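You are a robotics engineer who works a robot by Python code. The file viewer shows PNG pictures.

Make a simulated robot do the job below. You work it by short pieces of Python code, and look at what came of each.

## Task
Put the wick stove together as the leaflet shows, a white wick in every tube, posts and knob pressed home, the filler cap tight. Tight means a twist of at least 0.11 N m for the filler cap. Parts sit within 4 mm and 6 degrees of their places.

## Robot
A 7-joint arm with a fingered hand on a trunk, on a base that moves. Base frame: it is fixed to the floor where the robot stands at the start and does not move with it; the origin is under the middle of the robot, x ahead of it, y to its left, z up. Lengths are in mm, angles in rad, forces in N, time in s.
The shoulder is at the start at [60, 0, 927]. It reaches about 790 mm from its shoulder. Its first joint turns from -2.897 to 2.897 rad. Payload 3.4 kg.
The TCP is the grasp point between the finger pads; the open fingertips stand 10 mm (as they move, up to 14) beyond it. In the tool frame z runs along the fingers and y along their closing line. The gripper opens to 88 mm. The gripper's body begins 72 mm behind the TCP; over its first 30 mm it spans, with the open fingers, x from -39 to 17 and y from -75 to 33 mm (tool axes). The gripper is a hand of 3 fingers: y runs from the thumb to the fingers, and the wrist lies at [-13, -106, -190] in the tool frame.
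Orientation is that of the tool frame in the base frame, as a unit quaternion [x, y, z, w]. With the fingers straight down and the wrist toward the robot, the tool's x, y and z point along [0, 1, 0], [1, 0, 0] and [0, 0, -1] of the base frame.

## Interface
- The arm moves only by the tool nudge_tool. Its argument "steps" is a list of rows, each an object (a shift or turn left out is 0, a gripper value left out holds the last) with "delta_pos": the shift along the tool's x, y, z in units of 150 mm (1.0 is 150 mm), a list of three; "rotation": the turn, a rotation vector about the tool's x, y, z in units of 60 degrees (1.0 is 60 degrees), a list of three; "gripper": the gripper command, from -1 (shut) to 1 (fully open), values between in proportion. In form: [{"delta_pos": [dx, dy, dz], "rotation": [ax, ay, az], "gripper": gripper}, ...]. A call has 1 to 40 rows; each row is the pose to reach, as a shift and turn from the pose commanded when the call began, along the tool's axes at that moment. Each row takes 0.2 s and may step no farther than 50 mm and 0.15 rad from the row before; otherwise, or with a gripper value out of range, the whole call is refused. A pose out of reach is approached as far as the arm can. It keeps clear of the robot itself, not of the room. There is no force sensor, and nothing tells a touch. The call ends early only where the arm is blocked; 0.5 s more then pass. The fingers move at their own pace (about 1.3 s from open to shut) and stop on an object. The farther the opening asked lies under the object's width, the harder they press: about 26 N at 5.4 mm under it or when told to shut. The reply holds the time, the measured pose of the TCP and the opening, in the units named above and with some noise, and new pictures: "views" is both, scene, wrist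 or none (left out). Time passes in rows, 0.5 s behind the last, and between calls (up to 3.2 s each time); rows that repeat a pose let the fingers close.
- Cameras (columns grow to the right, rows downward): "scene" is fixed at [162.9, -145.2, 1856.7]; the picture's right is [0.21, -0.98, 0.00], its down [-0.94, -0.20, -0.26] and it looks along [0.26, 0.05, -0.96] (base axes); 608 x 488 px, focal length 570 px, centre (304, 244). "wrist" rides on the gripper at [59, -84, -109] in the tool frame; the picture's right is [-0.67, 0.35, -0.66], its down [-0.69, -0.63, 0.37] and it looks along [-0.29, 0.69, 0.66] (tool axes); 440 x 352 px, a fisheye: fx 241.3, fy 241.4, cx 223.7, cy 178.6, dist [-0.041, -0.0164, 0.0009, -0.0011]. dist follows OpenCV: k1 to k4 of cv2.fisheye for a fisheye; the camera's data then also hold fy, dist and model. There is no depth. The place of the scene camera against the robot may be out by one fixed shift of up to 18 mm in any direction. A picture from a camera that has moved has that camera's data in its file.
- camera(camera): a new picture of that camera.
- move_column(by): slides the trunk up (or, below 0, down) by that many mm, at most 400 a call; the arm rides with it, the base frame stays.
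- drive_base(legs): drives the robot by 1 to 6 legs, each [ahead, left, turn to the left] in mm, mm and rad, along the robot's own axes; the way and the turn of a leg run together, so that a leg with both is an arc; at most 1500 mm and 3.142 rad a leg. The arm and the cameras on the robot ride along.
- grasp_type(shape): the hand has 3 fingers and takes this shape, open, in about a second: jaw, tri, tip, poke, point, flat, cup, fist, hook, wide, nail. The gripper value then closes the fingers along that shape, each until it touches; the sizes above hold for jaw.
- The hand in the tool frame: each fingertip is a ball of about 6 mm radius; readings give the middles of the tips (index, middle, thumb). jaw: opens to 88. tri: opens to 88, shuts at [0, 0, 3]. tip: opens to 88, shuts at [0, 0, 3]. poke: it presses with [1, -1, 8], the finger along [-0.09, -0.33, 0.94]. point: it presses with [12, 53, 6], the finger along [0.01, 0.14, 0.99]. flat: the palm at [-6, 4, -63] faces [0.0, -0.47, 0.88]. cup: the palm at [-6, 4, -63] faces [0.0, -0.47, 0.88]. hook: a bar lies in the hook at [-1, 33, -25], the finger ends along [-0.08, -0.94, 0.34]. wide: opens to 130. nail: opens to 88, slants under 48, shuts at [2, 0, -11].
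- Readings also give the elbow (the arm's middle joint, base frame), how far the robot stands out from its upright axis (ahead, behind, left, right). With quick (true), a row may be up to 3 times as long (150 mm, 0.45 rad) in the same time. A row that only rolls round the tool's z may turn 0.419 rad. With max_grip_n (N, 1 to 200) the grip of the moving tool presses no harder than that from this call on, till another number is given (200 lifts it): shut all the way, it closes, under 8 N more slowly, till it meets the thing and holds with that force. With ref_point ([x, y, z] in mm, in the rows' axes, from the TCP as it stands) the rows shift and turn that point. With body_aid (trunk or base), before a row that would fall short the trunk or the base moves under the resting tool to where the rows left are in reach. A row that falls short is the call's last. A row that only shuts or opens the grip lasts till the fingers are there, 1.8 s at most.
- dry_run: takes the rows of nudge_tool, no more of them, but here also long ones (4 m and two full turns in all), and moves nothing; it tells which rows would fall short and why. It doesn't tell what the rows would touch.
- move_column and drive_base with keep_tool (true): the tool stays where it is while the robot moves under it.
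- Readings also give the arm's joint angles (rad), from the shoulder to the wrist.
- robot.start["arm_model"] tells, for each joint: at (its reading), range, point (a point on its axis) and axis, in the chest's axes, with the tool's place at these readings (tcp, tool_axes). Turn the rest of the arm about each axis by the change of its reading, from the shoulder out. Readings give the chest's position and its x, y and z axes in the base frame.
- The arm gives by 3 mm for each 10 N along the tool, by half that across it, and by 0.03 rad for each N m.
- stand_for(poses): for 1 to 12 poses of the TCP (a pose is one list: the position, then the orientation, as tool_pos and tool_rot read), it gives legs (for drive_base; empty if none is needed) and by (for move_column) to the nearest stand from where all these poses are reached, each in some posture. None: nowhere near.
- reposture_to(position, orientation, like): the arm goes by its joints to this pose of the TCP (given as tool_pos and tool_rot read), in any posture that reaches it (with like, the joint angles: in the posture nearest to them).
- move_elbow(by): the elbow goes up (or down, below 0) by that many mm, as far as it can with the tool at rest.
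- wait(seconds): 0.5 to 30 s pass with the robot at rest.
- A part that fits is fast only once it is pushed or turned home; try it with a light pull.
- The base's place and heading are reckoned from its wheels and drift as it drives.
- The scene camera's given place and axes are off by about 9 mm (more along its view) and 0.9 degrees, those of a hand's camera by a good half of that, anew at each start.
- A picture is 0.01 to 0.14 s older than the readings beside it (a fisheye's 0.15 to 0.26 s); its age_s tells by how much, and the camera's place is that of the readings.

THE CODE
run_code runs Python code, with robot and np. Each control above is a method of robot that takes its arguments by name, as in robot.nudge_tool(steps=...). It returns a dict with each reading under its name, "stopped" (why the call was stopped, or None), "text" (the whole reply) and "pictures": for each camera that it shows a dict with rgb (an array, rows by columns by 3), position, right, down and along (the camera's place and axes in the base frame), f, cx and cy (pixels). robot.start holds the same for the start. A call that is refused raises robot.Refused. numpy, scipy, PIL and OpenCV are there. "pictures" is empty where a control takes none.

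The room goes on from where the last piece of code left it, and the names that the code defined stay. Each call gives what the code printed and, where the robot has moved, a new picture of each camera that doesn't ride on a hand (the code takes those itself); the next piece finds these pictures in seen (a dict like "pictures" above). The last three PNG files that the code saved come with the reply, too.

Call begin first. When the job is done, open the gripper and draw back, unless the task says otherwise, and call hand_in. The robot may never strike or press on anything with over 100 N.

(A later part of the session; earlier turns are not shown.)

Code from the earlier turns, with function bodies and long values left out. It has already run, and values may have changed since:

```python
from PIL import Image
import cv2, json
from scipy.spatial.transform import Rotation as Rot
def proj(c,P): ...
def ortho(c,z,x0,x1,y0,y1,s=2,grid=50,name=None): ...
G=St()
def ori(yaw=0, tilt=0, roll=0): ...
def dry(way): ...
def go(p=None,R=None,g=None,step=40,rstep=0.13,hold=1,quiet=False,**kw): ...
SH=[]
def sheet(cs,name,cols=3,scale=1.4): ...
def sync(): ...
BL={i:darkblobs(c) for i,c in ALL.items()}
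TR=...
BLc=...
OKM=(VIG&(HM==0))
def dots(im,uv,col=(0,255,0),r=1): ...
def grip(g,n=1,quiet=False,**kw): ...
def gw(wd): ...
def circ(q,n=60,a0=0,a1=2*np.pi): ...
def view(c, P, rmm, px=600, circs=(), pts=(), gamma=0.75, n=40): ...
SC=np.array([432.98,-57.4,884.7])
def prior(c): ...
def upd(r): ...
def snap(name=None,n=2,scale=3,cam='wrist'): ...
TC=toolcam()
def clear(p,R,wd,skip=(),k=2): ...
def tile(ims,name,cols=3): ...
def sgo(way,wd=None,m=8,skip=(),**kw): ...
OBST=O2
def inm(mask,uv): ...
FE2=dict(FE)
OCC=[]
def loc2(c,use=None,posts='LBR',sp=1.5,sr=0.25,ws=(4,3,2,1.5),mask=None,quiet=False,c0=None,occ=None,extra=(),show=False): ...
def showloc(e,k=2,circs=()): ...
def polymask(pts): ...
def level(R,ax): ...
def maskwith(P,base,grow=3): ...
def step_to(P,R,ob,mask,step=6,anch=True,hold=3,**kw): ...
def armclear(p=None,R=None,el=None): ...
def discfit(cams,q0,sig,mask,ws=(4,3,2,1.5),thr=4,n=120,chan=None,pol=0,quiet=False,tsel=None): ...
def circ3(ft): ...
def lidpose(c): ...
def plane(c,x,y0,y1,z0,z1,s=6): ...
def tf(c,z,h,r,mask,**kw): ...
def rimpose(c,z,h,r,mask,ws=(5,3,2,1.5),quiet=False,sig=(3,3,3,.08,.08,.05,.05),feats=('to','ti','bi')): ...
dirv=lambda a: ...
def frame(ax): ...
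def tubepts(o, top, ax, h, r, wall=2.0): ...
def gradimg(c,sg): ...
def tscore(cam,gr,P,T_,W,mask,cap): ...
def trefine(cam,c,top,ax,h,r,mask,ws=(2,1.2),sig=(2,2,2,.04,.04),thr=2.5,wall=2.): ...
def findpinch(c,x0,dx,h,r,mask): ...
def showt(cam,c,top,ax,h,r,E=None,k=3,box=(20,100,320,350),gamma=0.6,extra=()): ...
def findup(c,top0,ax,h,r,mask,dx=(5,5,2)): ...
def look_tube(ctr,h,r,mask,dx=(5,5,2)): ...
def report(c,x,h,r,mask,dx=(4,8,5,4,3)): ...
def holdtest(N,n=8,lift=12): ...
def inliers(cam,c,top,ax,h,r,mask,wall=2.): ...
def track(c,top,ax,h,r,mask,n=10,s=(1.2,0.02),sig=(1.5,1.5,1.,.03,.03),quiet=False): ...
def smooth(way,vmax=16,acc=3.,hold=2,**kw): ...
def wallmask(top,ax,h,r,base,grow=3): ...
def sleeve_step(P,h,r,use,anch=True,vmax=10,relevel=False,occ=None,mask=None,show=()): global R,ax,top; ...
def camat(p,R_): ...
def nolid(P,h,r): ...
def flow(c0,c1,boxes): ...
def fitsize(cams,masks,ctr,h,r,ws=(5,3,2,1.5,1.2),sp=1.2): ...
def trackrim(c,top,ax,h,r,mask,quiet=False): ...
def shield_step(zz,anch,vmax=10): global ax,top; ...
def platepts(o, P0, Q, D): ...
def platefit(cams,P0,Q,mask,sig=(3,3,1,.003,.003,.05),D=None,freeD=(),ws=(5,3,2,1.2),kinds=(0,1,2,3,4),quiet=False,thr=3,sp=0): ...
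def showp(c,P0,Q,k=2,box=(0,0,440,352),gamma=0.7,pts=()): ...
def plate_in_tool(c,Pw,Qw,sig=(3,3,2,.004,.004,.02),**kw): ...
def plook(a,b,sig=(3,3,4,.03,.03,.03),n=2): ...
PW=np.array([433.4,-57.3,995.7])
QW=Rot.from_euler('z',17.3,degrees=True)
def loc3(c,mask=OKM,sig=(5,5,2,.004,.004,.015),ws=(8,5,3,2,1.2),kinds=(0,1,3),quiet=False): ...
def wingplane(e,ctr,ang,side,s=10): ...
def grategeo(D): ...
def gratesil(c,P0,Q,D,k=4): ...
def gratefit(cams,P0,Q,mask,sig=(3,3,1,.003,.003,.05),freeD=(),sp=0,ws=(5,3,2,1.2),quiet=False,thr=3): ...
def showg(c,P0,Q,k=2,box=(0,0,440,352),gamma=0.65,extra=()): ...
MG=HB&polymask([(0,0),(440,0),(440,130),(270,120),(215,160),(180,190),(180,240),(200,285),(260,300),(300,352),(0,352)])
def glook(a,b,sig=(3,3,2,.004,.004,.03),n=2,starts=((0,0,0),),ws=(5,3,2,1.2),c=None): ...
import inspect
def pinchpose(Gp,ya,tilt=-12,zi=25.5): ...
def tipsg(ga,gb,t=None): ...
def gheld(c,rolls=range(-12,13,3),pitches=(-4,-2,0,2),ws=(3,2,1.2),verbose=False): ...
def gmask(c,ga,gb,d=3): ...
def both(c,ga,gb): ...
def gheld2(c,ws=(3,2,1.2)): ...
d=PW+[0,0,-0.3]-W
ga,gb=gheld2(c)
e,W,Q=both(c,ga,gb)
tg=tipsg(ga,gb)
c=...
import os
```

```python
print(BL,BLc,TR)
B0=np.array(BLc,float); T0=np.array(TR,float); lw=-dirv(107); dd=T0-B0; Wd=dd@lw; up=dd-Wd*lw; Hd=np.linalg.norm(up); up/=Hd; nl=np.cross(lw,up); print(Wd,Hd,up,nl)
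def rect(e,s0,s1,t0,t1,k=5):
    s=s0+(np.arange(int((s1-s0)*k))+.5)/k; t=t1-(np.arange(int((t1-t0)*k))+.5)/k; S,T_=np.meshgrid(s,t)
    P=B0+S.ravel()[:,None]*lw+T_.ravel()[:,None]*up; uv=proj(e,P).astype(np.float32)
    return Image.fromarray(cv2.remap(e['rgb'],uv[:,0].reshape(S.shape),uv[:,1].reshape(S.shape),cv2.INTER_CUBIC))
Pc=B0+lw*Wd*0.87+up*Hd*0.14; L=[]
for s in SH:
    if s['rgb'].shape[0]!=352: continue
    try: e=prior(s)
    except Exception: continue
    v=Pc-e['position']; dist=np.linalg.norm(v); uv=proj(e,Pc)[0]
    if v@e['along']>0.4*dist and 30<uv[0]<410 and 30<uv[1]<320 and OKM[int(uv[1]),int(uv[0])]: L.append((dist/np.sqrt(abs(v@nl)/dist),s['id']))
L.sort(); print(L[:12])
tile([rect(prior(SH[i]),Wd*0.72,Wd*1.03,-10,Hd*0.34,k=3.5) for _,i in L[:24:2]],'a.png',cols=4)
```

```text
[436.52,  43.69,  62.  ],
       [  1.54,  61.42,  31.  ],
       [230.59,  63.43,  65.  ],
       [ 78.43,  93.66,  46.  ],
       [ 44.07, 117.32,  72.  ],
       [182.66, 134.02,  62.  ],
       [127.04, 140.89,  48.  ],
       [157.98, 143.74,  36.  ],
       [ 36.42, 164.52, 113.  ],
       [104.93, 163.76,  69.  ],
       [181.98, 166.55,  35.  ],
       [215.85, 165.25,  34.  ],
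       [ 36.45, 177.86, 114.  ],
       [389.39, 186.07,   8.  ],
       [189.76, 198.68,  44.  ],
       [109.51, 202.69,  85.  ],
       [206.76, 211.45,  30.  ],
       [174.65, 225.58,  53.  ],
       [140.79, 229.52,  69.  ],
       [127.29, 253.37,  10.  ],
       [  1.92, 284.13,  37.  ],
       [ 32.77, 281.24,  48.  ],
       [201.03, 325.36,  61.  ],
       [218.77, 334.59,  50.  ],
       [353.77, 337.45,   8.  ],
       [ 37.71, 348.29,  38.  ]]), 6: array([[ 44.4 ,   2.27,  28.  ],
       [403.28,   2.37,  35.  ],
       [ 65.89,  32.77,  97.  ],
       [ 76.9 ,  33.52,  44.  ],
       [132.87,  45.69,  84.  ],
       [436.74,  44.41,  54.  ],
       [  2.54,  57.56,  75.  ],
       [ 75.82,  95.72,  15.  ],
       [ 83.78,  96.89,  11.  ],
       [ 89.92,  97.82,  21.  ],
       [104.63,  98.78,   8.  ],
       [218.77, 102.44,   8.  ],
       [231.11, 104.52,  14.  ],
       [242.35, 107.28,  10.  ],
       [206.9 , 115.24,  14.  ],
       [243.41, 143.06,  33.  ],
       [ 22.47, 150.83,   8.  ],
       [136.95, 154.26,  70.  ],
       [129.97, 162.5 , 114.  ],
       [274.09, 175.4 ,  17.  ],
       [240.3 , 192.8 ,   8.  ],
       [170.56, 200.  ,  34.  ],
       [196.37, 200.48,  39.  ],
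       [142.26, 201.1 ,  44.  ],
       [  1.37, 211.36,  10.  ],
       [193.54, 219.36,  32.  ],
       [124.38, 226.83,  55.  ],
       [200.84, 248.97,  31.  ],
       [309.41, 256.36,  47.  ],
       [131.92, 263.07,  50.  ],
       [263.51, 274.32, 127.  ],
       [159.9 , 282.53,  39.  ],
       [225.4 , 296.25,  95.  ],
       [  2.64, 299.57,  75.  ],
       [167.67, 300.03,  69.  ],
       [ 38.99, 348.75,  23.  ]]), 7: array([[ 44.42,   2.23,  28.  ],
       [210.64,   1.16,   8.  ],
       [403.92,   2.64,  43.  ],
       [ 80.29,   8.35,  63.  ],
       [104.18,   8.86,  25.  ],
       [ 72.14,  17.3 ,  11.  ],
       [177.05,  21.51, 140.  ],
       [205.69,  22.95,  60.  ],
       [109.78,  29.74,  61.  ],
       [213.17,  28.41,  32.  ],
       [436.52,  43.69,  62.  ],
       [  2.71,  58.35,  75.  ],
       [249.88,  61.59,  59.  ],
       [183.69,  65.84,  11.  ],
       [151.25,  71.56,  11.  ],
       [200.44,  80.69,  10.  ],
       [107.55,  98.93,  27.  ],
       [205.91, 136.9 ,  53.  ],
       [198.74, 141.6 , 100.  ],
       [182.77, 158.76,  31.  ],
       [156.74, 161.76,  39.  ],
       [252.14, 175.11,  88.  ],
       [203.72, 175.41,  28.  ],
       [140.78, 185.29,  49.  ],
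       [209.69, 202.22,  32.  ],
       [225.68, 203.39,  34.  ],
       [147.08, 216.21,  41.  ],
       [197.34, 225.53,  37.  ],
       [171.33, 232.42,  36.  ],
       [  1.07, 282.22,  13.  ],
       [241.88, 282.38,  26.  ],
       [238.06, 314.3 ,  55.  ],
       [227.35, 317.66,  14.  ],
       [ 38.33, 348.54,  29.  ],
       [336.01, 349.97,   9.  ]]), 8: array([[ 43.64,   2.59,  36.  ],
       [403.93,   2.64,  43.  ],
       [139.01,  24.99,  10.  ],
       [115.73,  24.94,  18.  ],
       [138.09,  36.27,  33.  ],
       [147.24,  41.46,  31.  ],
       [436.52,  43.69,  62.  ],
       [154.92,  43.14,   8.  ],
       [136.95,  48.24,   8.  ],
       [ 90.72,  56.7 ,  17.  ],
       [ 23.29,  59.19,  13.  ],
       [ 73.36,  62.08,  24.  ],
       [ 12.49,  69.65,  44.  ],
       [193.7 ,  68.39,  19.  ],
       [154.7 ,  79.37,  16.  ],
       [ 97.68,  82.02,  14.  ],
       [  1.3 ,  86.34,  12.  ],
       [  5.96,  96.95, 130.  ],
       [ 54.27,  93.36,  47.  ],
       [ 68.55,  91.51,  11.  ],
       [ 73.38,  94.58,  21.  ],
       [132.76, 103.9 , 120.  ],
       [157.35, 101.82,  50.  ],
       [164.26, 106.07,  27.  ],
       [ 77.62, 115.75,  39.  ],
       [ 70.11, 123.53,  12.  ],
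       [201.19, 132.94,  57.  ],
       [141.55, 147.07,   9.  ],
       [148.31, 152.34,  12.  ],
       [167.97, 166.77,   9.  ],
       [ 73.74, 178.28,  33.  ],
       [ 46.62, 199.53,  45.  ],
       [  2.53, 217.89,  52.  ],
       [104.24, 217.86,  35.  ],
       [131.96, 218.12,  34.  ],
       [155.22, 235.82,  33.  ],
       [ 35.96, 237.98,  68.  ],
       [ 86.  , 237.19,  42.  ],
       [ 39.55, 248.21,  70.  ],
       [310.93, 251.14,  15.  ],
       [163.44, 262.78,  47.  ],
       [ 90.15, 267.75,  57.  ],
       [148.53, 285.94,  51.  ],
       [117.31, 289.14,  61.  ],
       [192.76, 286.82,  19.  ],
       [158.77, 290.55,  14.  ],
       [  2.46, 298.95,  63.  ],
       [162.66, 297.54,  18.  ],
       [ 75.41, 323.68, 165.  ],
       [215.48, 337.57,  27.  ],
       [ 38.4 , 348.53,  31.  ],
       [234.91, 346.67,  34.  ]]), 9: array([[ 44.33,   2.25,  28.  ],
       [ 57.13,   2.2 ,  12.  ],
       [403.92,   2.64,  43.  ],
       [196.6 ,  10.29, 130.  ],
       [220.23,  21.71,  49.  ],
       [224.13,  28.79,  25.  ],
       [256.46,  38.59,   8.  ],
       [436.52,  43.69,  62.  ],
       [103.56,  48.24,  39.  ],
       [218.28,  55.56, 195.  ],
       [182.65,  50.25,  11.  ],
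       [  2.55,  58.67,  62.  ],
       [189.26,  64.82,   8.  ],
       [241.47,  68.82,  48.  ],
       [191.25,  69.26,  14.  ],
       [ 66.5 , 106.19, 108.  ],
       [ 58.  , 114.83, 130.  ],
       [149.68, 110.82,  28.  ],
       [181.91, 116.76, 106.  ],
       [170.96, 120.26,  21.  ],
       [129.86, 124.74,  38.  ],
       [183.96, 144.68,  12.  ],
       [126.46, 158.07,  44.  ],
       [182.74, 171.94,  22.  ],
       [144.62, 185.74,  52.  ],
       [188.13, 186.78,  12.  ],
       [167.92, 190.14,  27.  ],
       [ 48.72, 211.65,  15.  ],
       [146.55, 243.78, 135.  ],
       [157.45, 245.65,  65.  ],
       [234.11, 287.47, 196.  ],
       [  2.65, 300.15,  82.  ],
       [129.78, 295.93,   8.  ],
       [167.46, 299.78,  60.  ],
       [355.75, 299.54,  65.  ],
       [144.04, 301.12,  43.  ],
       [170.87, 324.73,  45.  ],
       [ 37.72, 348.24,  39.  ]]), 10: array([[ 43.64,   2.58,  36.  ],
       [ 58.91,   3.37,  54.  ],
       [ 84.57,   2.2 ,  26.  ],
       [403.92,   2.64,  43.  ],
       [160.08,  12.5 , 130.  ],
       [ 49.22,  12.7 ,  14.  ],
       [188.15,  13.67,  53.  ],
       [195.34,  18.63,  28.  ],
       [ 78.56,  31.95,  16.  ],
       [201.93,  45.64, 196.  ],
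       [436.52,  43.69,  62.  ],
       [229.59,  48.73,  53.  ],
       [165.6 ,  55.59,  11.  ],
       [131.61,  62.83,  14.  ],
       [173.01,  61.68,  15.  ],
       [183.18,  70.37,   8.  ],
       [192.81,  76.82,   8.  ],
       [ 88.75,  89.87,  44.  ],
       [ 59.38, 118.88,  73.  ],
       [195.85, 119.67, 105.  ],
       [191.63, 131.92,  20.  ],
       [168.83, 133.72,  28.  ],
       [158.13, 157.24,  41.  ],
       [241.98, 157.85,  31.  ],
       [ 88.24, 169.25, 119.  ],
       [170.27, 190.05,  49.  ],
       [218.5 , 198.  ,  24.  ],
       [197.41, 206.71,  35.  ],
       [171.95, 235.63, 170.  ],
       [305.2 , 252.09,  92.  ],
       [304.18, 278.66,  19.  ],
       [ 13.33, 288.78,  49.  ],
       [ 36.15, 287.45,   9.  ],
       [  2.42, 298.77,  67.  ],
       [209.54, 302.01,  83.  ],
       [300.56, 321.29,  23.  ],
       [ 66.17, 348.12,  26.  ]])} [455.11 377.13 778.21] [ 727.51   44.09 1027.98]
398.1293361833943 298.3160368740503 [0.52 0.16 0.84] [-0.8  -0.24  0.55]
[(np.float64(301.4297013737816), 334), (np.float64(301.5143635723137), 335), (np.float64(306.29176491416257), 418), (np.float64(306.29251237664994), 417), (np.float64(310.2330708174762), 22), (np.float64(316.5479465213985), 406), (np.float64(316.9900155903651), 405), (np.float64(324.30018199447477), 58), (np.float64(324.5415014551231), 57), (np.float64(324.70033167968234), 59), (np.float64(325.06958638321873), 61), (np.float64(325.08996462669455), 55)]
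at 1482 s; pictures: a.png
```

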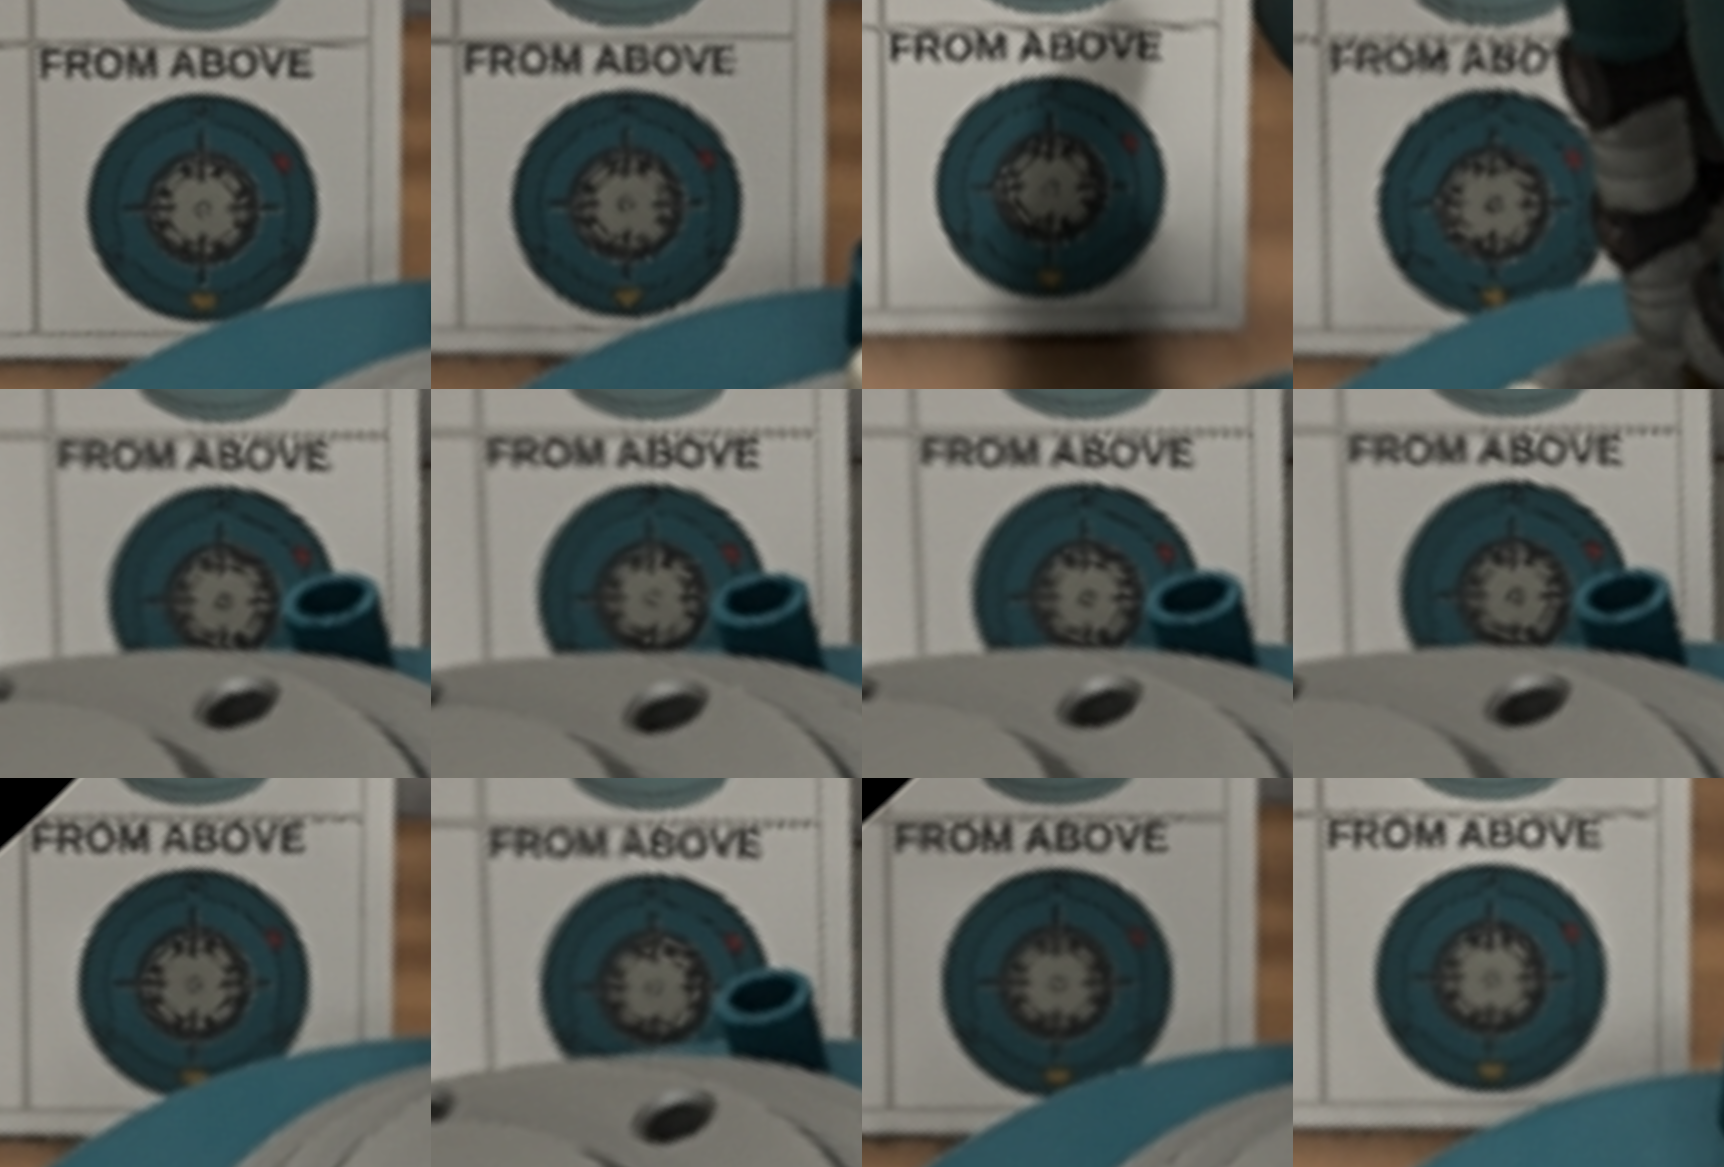

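```python
sync()
sgo([(G.p+[0,0,25],G.R),(np.array([500,-250,1090.]),ori(115,-22))],m=8,step=25,hold=3)
c1=snap(n=3); print(armclear())
sgo([(np.array([510,-270,1000.]),ori(118,-32))],m=15,step=25,hold=3)
c2=snap(n=3); print(armclear())
Image.fromarray(c1['rgb']).resize((1320,1056),Image.LANCZOS).save('a.png')
Image.fromarray(c2['rgb']).resize((1320,1056),Image.LANCZOS).save('b.png')
```

```text
t=1484.5 pos=[498.7, -252.7, 1086.6] err=[ 1.32 -1.13 -2.26] rerr=[0.05 0.1  0.07] w=78.4 q=[1.286, 1.395, 1.834, 1.609, -0.386, 1.513, -1.237] stop=None
([(295.0, 'grate'), (300.3, 'lugR')], array([ 328., -556., 1142.]))
t=1486.0 pos=[505.3, -274.3, 998.0] err=[-1.82 -2.65 -0.86] rerr=[-0.01  0.1   0.04] w=78.4 q=[1.306, 1.62, 1.665, 1.56, -0.421, 1.555, -1.463] stop=None
([(266.7, 'table'), (280.3, 'lugR')], array([ 327., -563., 1075.]))
at 1486 s; pictures: scene, a.png, b.png
```

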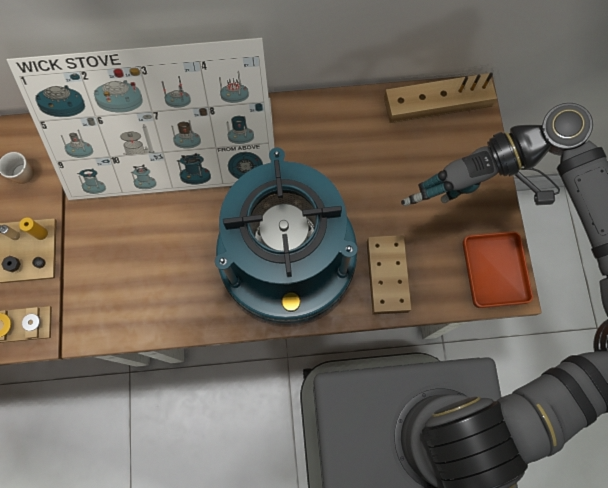

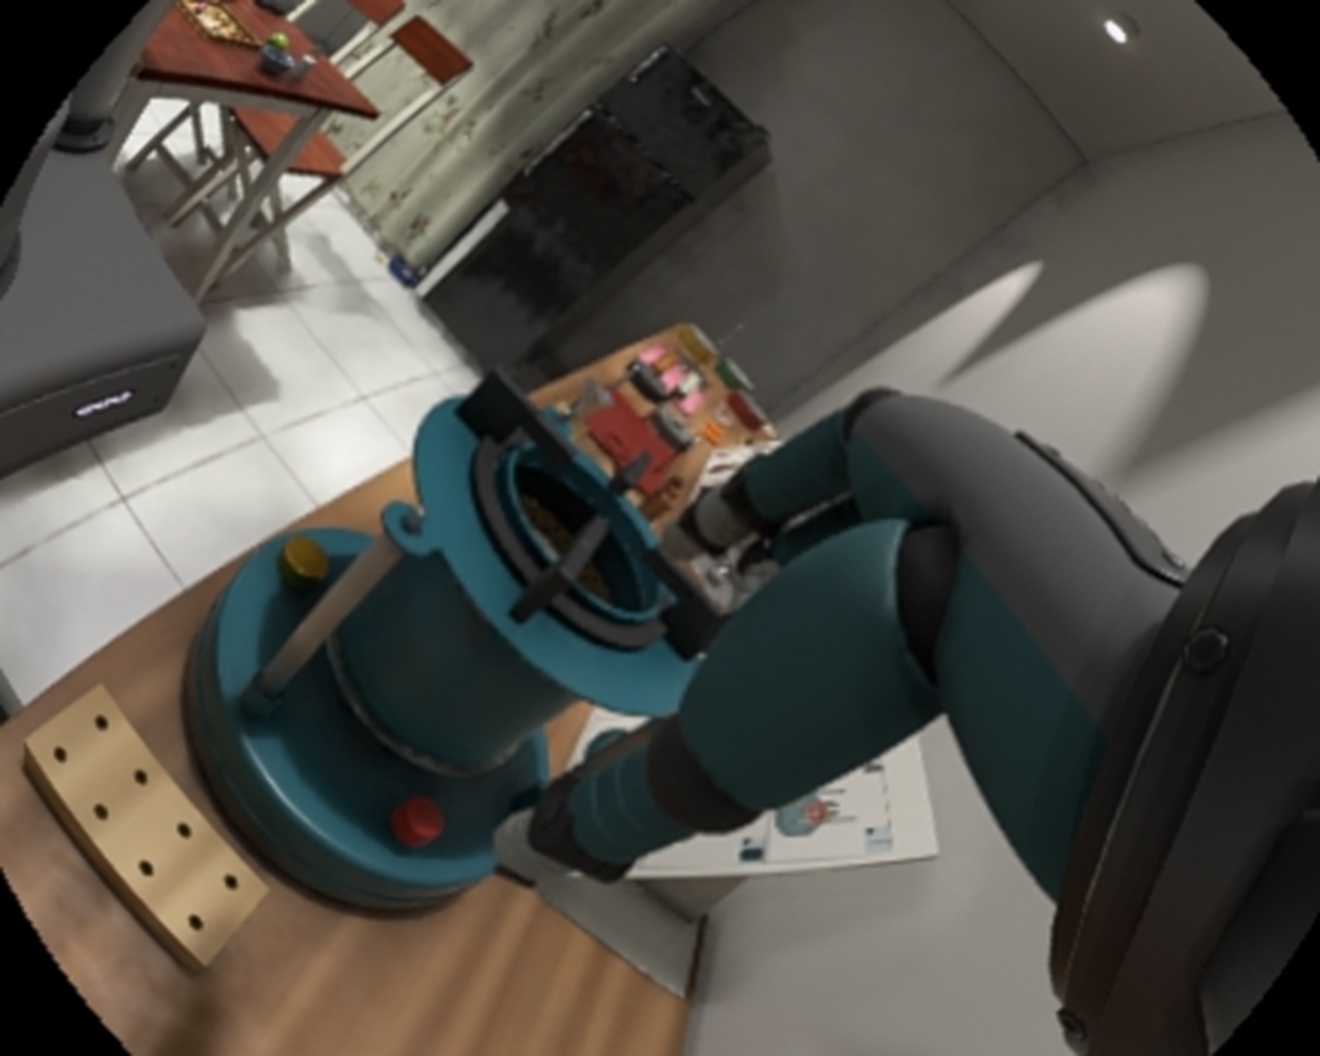

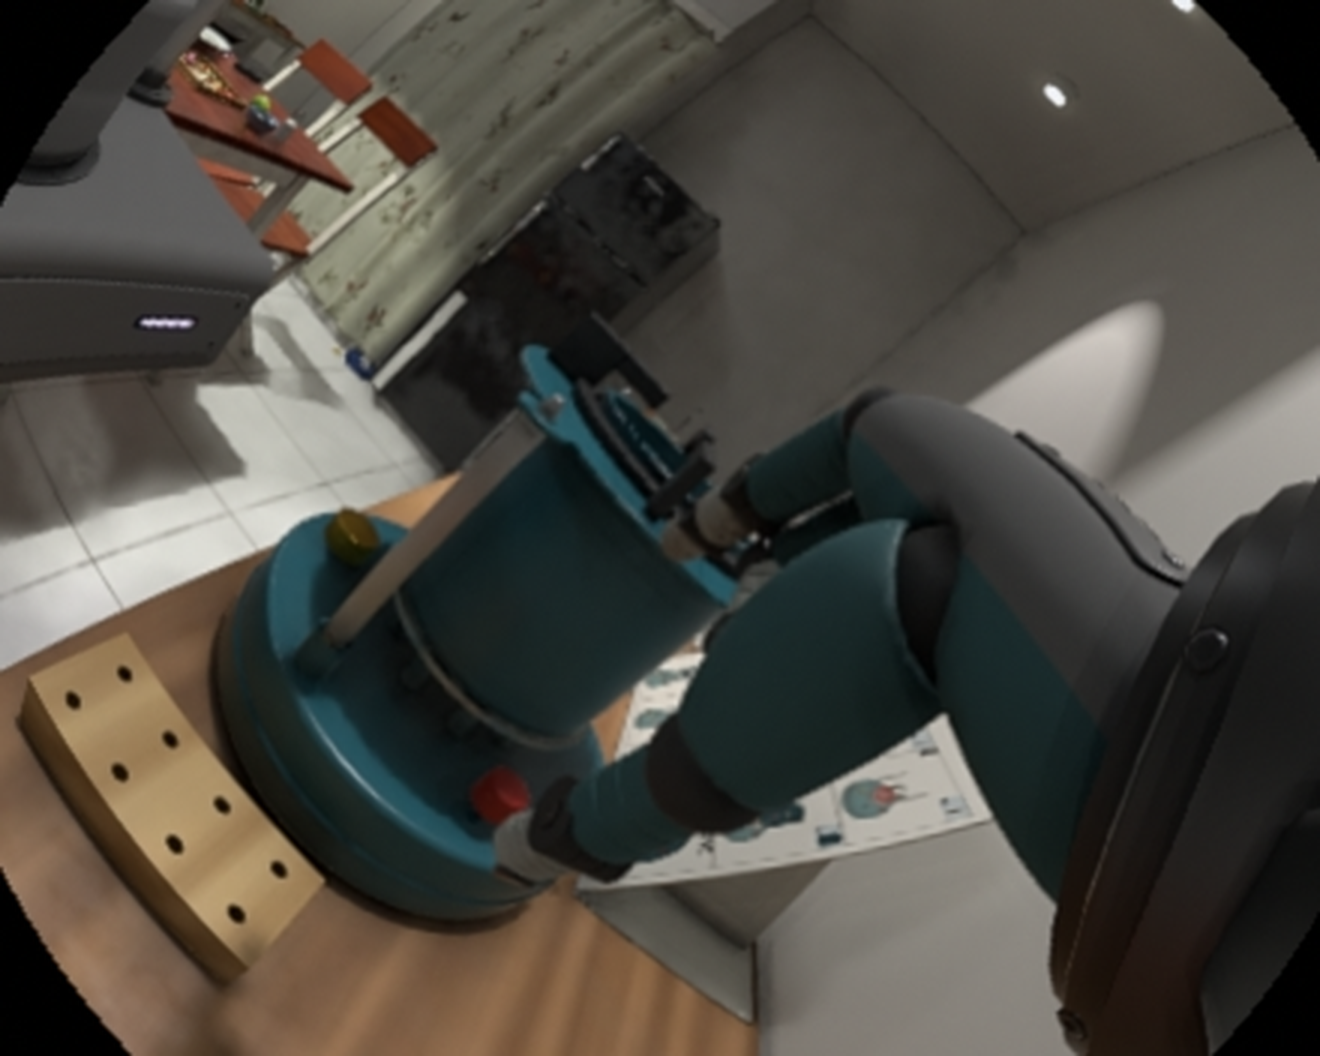

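```python
sgo([(np.array([535,-255,985.]),ori(98,-32))],m=15,step=25,hold=4)
c3=snap(n=3)
sgo([(np.array([535,-255,1080.]),ori(92,-15))],m=15,step=25,hold=4)
c4=snap(n=3)
print(list(FE2), OCC)
ims=[]
for c in (c3,c4):
    e=loc2(c,posts='BR',sp=2.5,sr=0.3,mask=MG,occ=[(SC[0],SC[1],869,986,70),(SC[0],SC[1],992,1028,100)])
    pa,pb,_=platefit([e],PW,QW,MG,sig=(2,2,2,.01,.01,.02),ws=(3,2,1.2),kinds=(0,1))
    a,b,_,sc=gratefit([e],PW,Rot.from_euler('z',107.3,degrees=True),MG,sig=(2,2,2,.02,.02,.03),ws=(3,2,1.2))
    print('plate-seat',pa-PW,'grate-seat',a-PW,b.as_euler('zyx',degrees=True))
    im=showg(e,a,b,k=3,box=(0,0,300,352)); dots(im,(proj(e,e['P'])+0.5)*3-0.5,(255,0,255),1); ims.append(im)
tile(ims,'a.png',cols=2)
```

```text
t=1487.5 pos=[533.0, -258.7, 983.5] err=[ 0.69 -1.72 -0.36] rerr=[-0.28  0.32 -0.17] w=78.4 q=[1.447, 1.621, 1.634, 1.742, -0.473, 1.189, -1.325] stop=None
t=1489.2 pos=[533.1, -258.9, 1078.0] err=[ 0.79 -1.92 -0.86] rerr=[0.28 0.41 0.02] w=78.4 q=[1.428, 1.241, 1.796, 1.726, -0.445, 1.21, -1.03] stop=None
['boss', 's1', 's2', 's3', 'tank', 'capt', 'knobt', 'lidt', 'tank2'] [(np.float64(432.98), np.float64(-57.4), 869, 985, 70), (np.float64(432.98), np.float64(-57.4), 990, 1000, 102)]
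loc2 649 [-0.75  2.01  3.26] [-0.45 -0.08  0.13] [('s3', 34), ('tank', 14), ('capt', 14), ('knobt', 6), ('tank2', 39), ('B', 6), ('R', 46)] med 0.22 sd [0.61 0.59 0.97]
plate [431.64 -56.17 996.27] rot [ 0.22 -1.53  0.14] {} n [53, 25, 0, 0, 0] med 0.31
grate [432.64 -59.55 999.06] rot [-0.21 -0.41  0.17] {} n 256 score 146 med 0.35
plate-seat [-1.76  1.13  0.57] grate-seat [-0.76 -2.25  3.36] [107.47  -0.41  -0.21]
loc2 650 [-1.32  1.99  0.25] [-0.23  0.18 -0.35] [('s3', 35), ('tank', 15), ('capt', 19), ('knobt', 14), ('tank2', 40), ('B', 38), ('R', 46)] med 0.29 sd [0.64 0.86 1.07]
plate [433.71 -54.05 996.02] rot [-0.88  0.05 -0.49] {} n [83, 51, 0, 0, 0] med 0.25
grate [431.74 -53.17 995.67] rot [-0.51 -0.12  0.43] {} n 162 score 103 med 0.28
plate-seat [0.31 3.25 0.32] grate-seat [-1.66  4.13 -0.03] [107.73  -0.12  -0.51]
at 1489 s; pictures: scene, a.png
```

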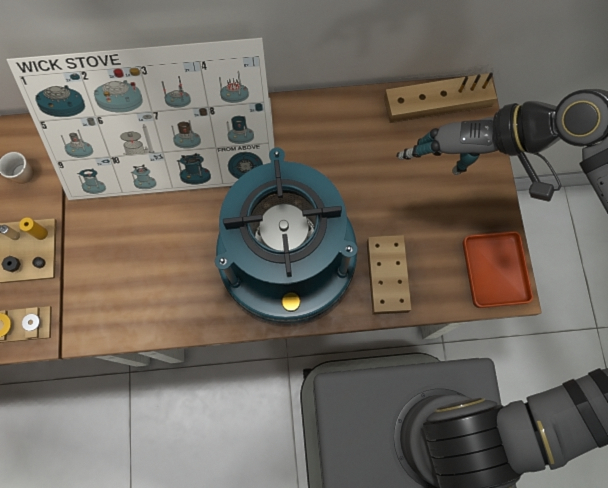

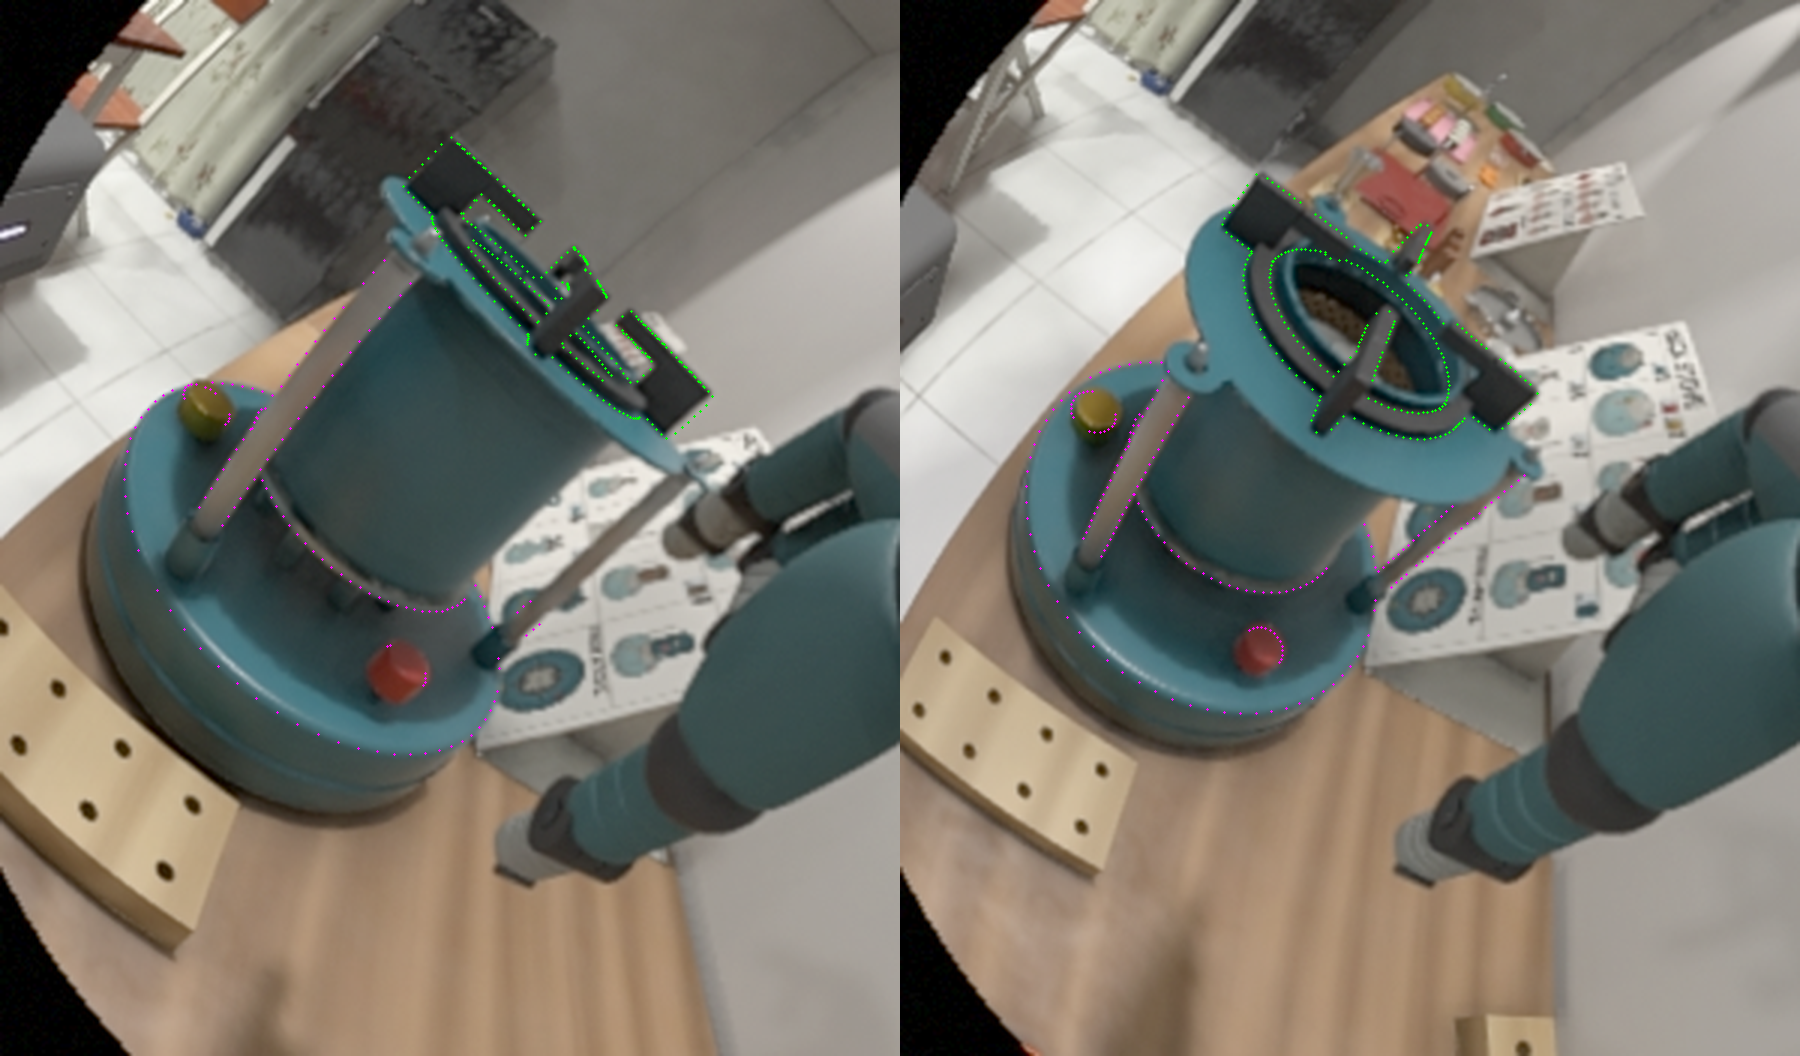

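```python
cands=[]
for yaw in (50,65,80,95,110):
    for tilt in (10,20,30,40):
        for roll in (-15,0,15):
            R=ori(yaw,tilt,roll); p=np.array([433,-57,1235.])-R.apply(TC['position']); e=camat(p,R)
            P=np.r_[circ(np.array([433,-57,996,125.]),40),circ(np.array([433,-57,825,131.]),40)]; uv=proj(e,P)
            cands.append((inm(MG,uv).mean(),-abs(tilt)-abs(roll),yaw,tilt,roll,p))
cands.sort(key=lambda x:(-round(x[0],2),-x[1]))
for s in cands[:14]:
    R=ori(*s[2:5]); print(round(s[0],2),s[2:5],s[5].round(),dry([(np.array([535,-255,1130.]),G.R),(s[5],R)]).split('\n')[0][:90],clear(s[5],R,80) if True else '')
```

```text
0.91 (80, 40, -15) [ 515.  -70. 1107.] every row is in reach [(39.9, 'fing', 'grate'), (65.5, 'fing', 'collar')]
0.9 (50, 30, -15) [ 511.  -92. 1109.] every row is in reach [(48.7, 'fing', 'grate'), (78.9, 'fing', 'postB')]
0.9 (95, 30, -15) [ 513.  -27. 1109.] every row is in reach [(48.7, 'fing', 'grate'), (79.3, 'fing', 'plate')]
0.89 (65, 30, -15) [ 518.  -71. 1109.] every row is in reach [(48.7, 'fing', 'grate'), (73.7, 'fing', 'postB')]
0.89 (80, 30, -15) [ 518.  -48. 1109.] every row is in reach [(48.7, 'fing', 'grate'), (75.3, 'fing', 'postB')]
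0.89 (110, 30, -15) [ 503.   -7. 1109.] every row is in reach [(48.8, 'fing', 'grate'), (79.3, 'fing', 'plate')]
0.89 (50, 40, -15) [ 497. -109. 1107.] every row is in reach [(39.9, 'fing', 'grate'), (65.4, 'fing', 'collar')]
0.89 (65, 40, -15) [ 508.  -91. 1107.] every row is in reach [(39.9, 'fing', 'grate'), (65.4, 'fing', 'collar')]
0.89 (95, 40, -15) [ 515.  -49. 1107.] every row is in reach [(39.9, 'fing', 'grate'), (65.5, 'fing', 'collar')]
0.89 (110, 40, -15) [ 510.  -28. 1107.] every row is in reach [(39.9, 'fing', 'grate'), (65.6, 'fing', 'collar')]
0.86 (80, 20, 0) [ 493.  -28. 1098.] every row is in reach [(45.5, 'fing', 'grate'), (74.9, 'fing', 'collar')]
0.85 (50, 20, 0) [ 500.  -63. 1098.] every row is in reach [(45.5, 'fing', 'grate'), (70.7, 'fing', 'postB')]
0.85 (95, 20, 0) [ 484.  -14. 1098.] every row is in reach [(45.5, 'fing', 'grate'), (74.9, 'fing', 'collar')]
0.84 (65, 20, 0) [ 499.  -45. 1098.] every row is in reach [(45.5, 'fing', 'grate'), (71.7, 'fing', 'postB')]
at 1489 s; pictures: scene
```

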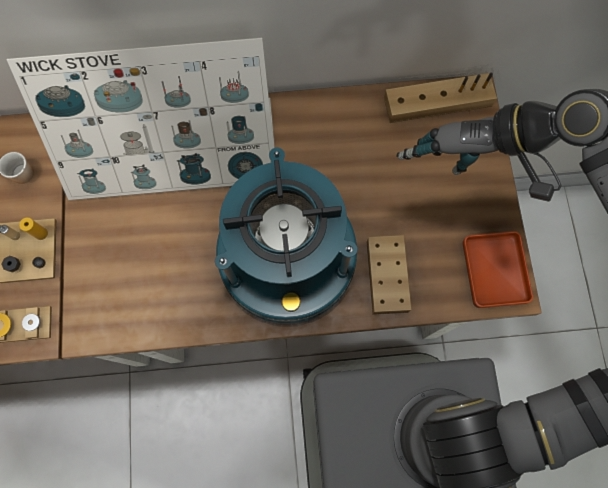

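```python
TV=[]
def topv(yaw,tilt,roll,z=1240.):
    R=ori(yaw,tilt,roll); return np.array([433,-57,z])-R.apply(TC['position']),R
p,R=topv(65,25,-10)
sgo([(np.array([535,-255,1130.]),G.R),(np.array([530,-200,1130.]),ori(75,15,-5)),(p,R)],m=25,step=25,hold=4); print(armclear())
TV.append(snap(n=4))
p,R=topv(100,25,-10)
sgo([(p,R)],m=25,step=20,hold=4); print(armclear())
TV.append(snap(n=4))
ims=[]
for c in TV:
    e=loc3(c,mask=MG,kinds=(0,1))
    a,b,_,sc=gratefit([e],PW,Rot.from_euler('z',107.3,degrees=True),MG,sig=(2,2,1,.005,.005,.03),ws=(3,2,1.2))
    print('grate-seat',a-PW,b.as_euler('zyx',degrees=True))
    im=ortho(e,996,293,573,-197,83,s=3.2,grid=0); ims.append(Image.fromarray((255*(np.asarray(im)/255)**0.7).astype(np.uint8)))
tile(ims,'a.png',cols=2)
```

```text
t=1492.7 pos=[514.2, -62.9, 1107.3] err=[ 1.39 -1.29 -1.98] rerr=[ 0.16  0.09 -0.02] w=78.4 q=[0.307, 0.648, 1.215, 1.25, -0.73, 1.401, -0.134] stop=None
([(234.3, 'grate'), (254.1, 'postR')], array([ 327., -333., 1284.]))
t=1495.0 pos=[502.1, -14.8, 1108.2] err=[ 1.55  0.18 -1.08] rerr=[0.09 0.17 0.01] w=78.4 q=[0.18, 0.794, 1.314, 1.115, -0.771, 1.457, -0.653] stop=None
([(213.1, 'grate'), (230.2, 'postR')], array([ 349., -308., 1255.]))
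plate [434.97 -57.37 995.7 ] rot [-0.13 -0.04 -0.29] {} n [95, 50, 0, 0, 0] med 0.12
grate [432.03 -58.22 996.44] rot [ 0.14 -0.32  0.92] {} n 305 score 179 med 0.3
grate-seat [-1.37 -0.92  0.74] [108.22  -0.32   0.14]
plate [434.45 -56.43 996.11] rot [ 0.1   0.11 -0.23] {} n [92, 42, 0, 0, 0] med 0.14
grate [432.39 -57.94 998.24] rot [ 0.04 -0.87  0.94] {} n 320 score 188 med 0.31
grate-seat [-1.01 -0.64  2.54] [108.24  -0.87   0.05]
at 1495 s; pictures: scene, a.png
```

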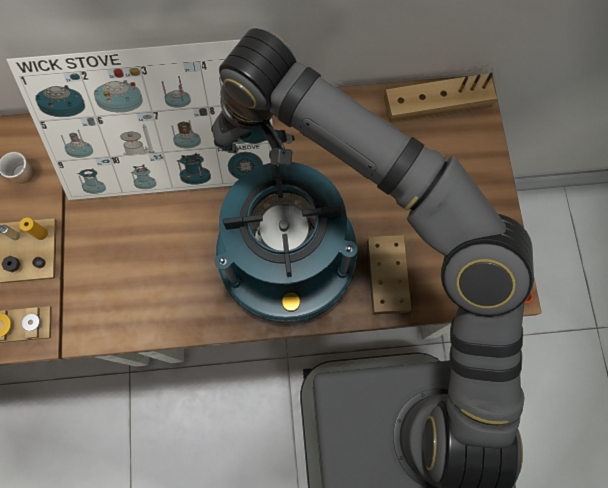

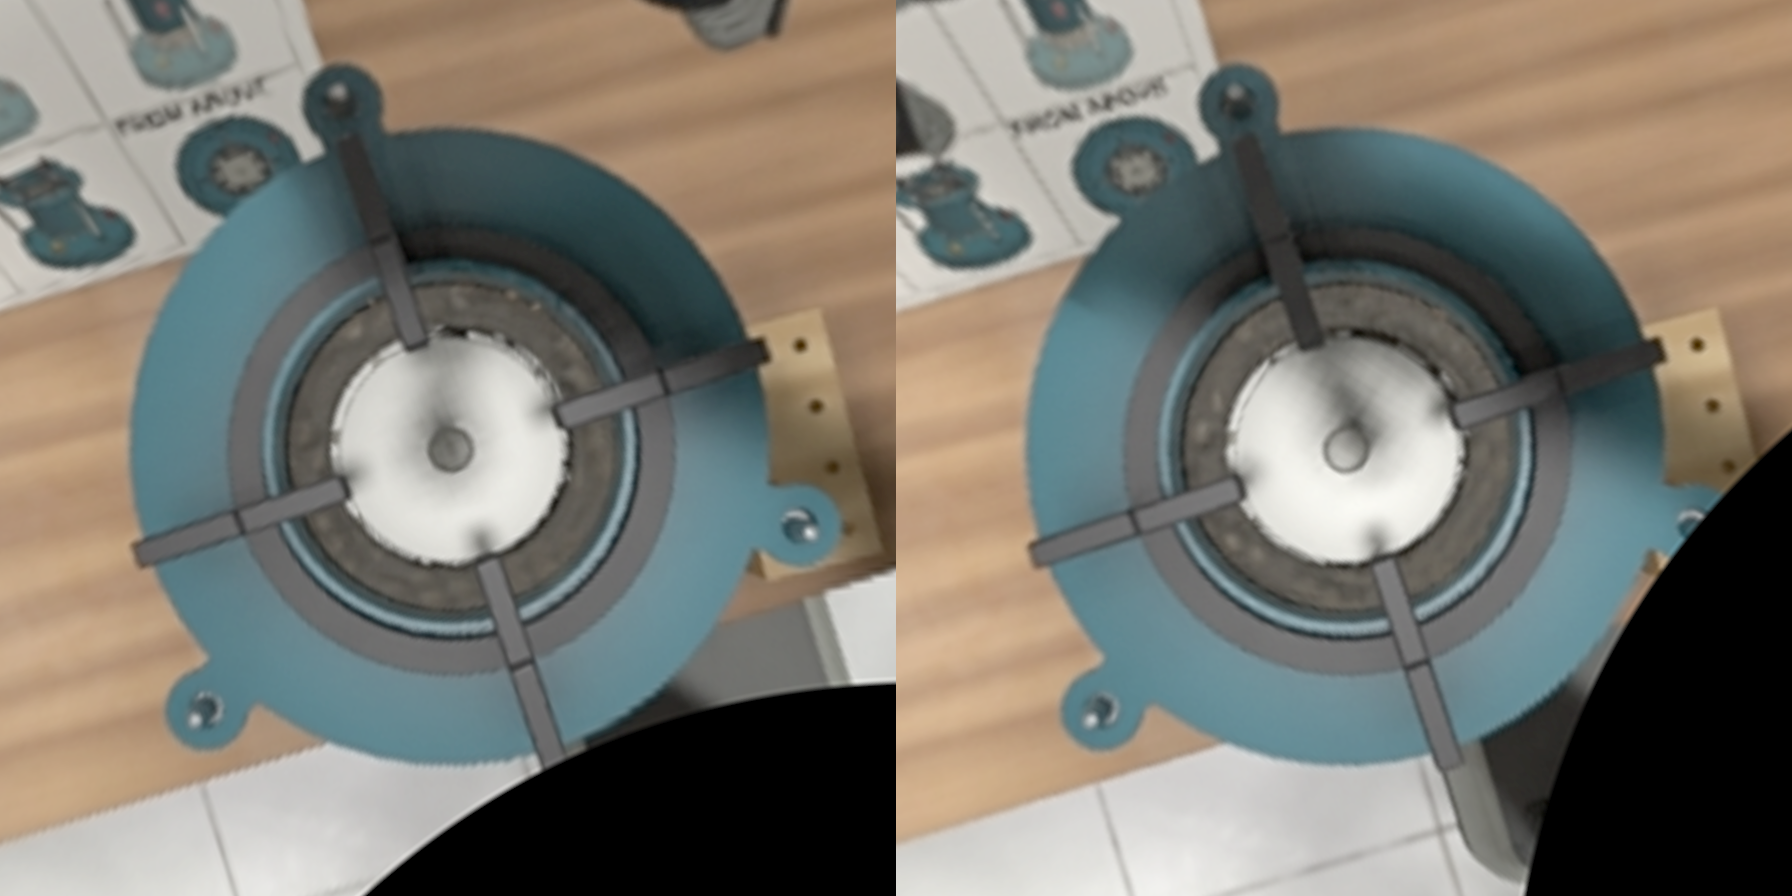

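```python
sgo([(np.array([520,-180,1140.]),ori(85,15,-5)),(np.array([490,-380,1120.]),ori(70,0,0))],m=25,step=25,hold=3); print(armclear())
grip(1,3,max_grip_n=200)
upd(robot.wait(seconds=3))
s=snap(n=3,cam='scene')
a0=Image.fromarray(robot.start['pictures']['scene']['rgb']).resize((912,732),Image.LANCZOS); a1=Image.fromarray(s['rgb']).resize((912,732),Image.LANCZOS)
tile([a0,a1],'a.png',cols=2)
print(clear(G.p,G.R,88), G.w)
```

```text
t=1499.6 pos=[486.5, -382.7, 1118.3] err=[ 0.7  -1.27 -0.56] rerr=[ 0.15  0.21 -0.28] w=78.4 q=[1.89, 1.075, 2.011, 1.841, -0.501, 1.344, -0.785] stop=None
([(389.7, 'lugR'), (389.9, 'postR')], array([ 188., -584., 1220.]))
w 86.0 tips [[0.8, 47.5, 2.0], [-6.7, -3.2, -38.9], [0.0, -50.4, 1.0]] err [ 0.8  -1.17 -0.56]
[(203.9, 'fing', 'grate'), (206.9, 'fing', 'lugR')] 86.0
at 1504 s; pictures: scene, a.png
```

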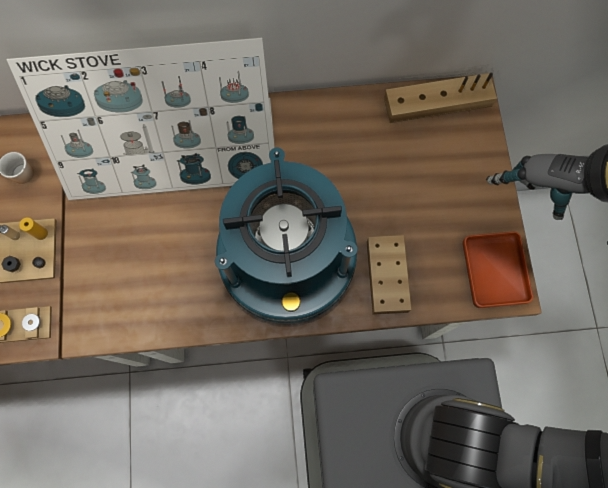

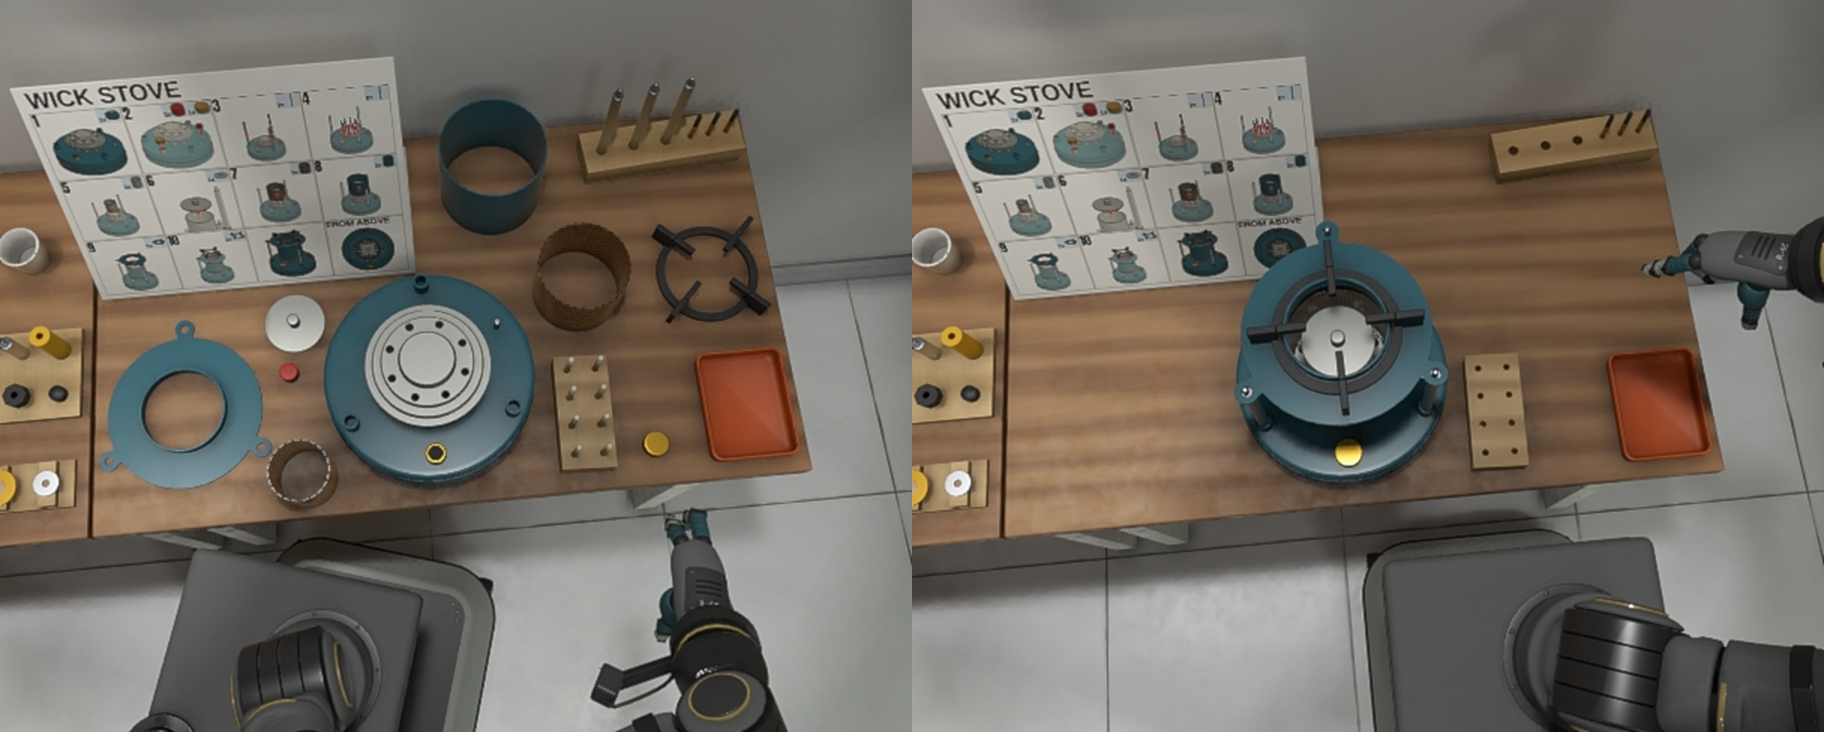

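Request:
hand_in()

```text
Handed in.
```

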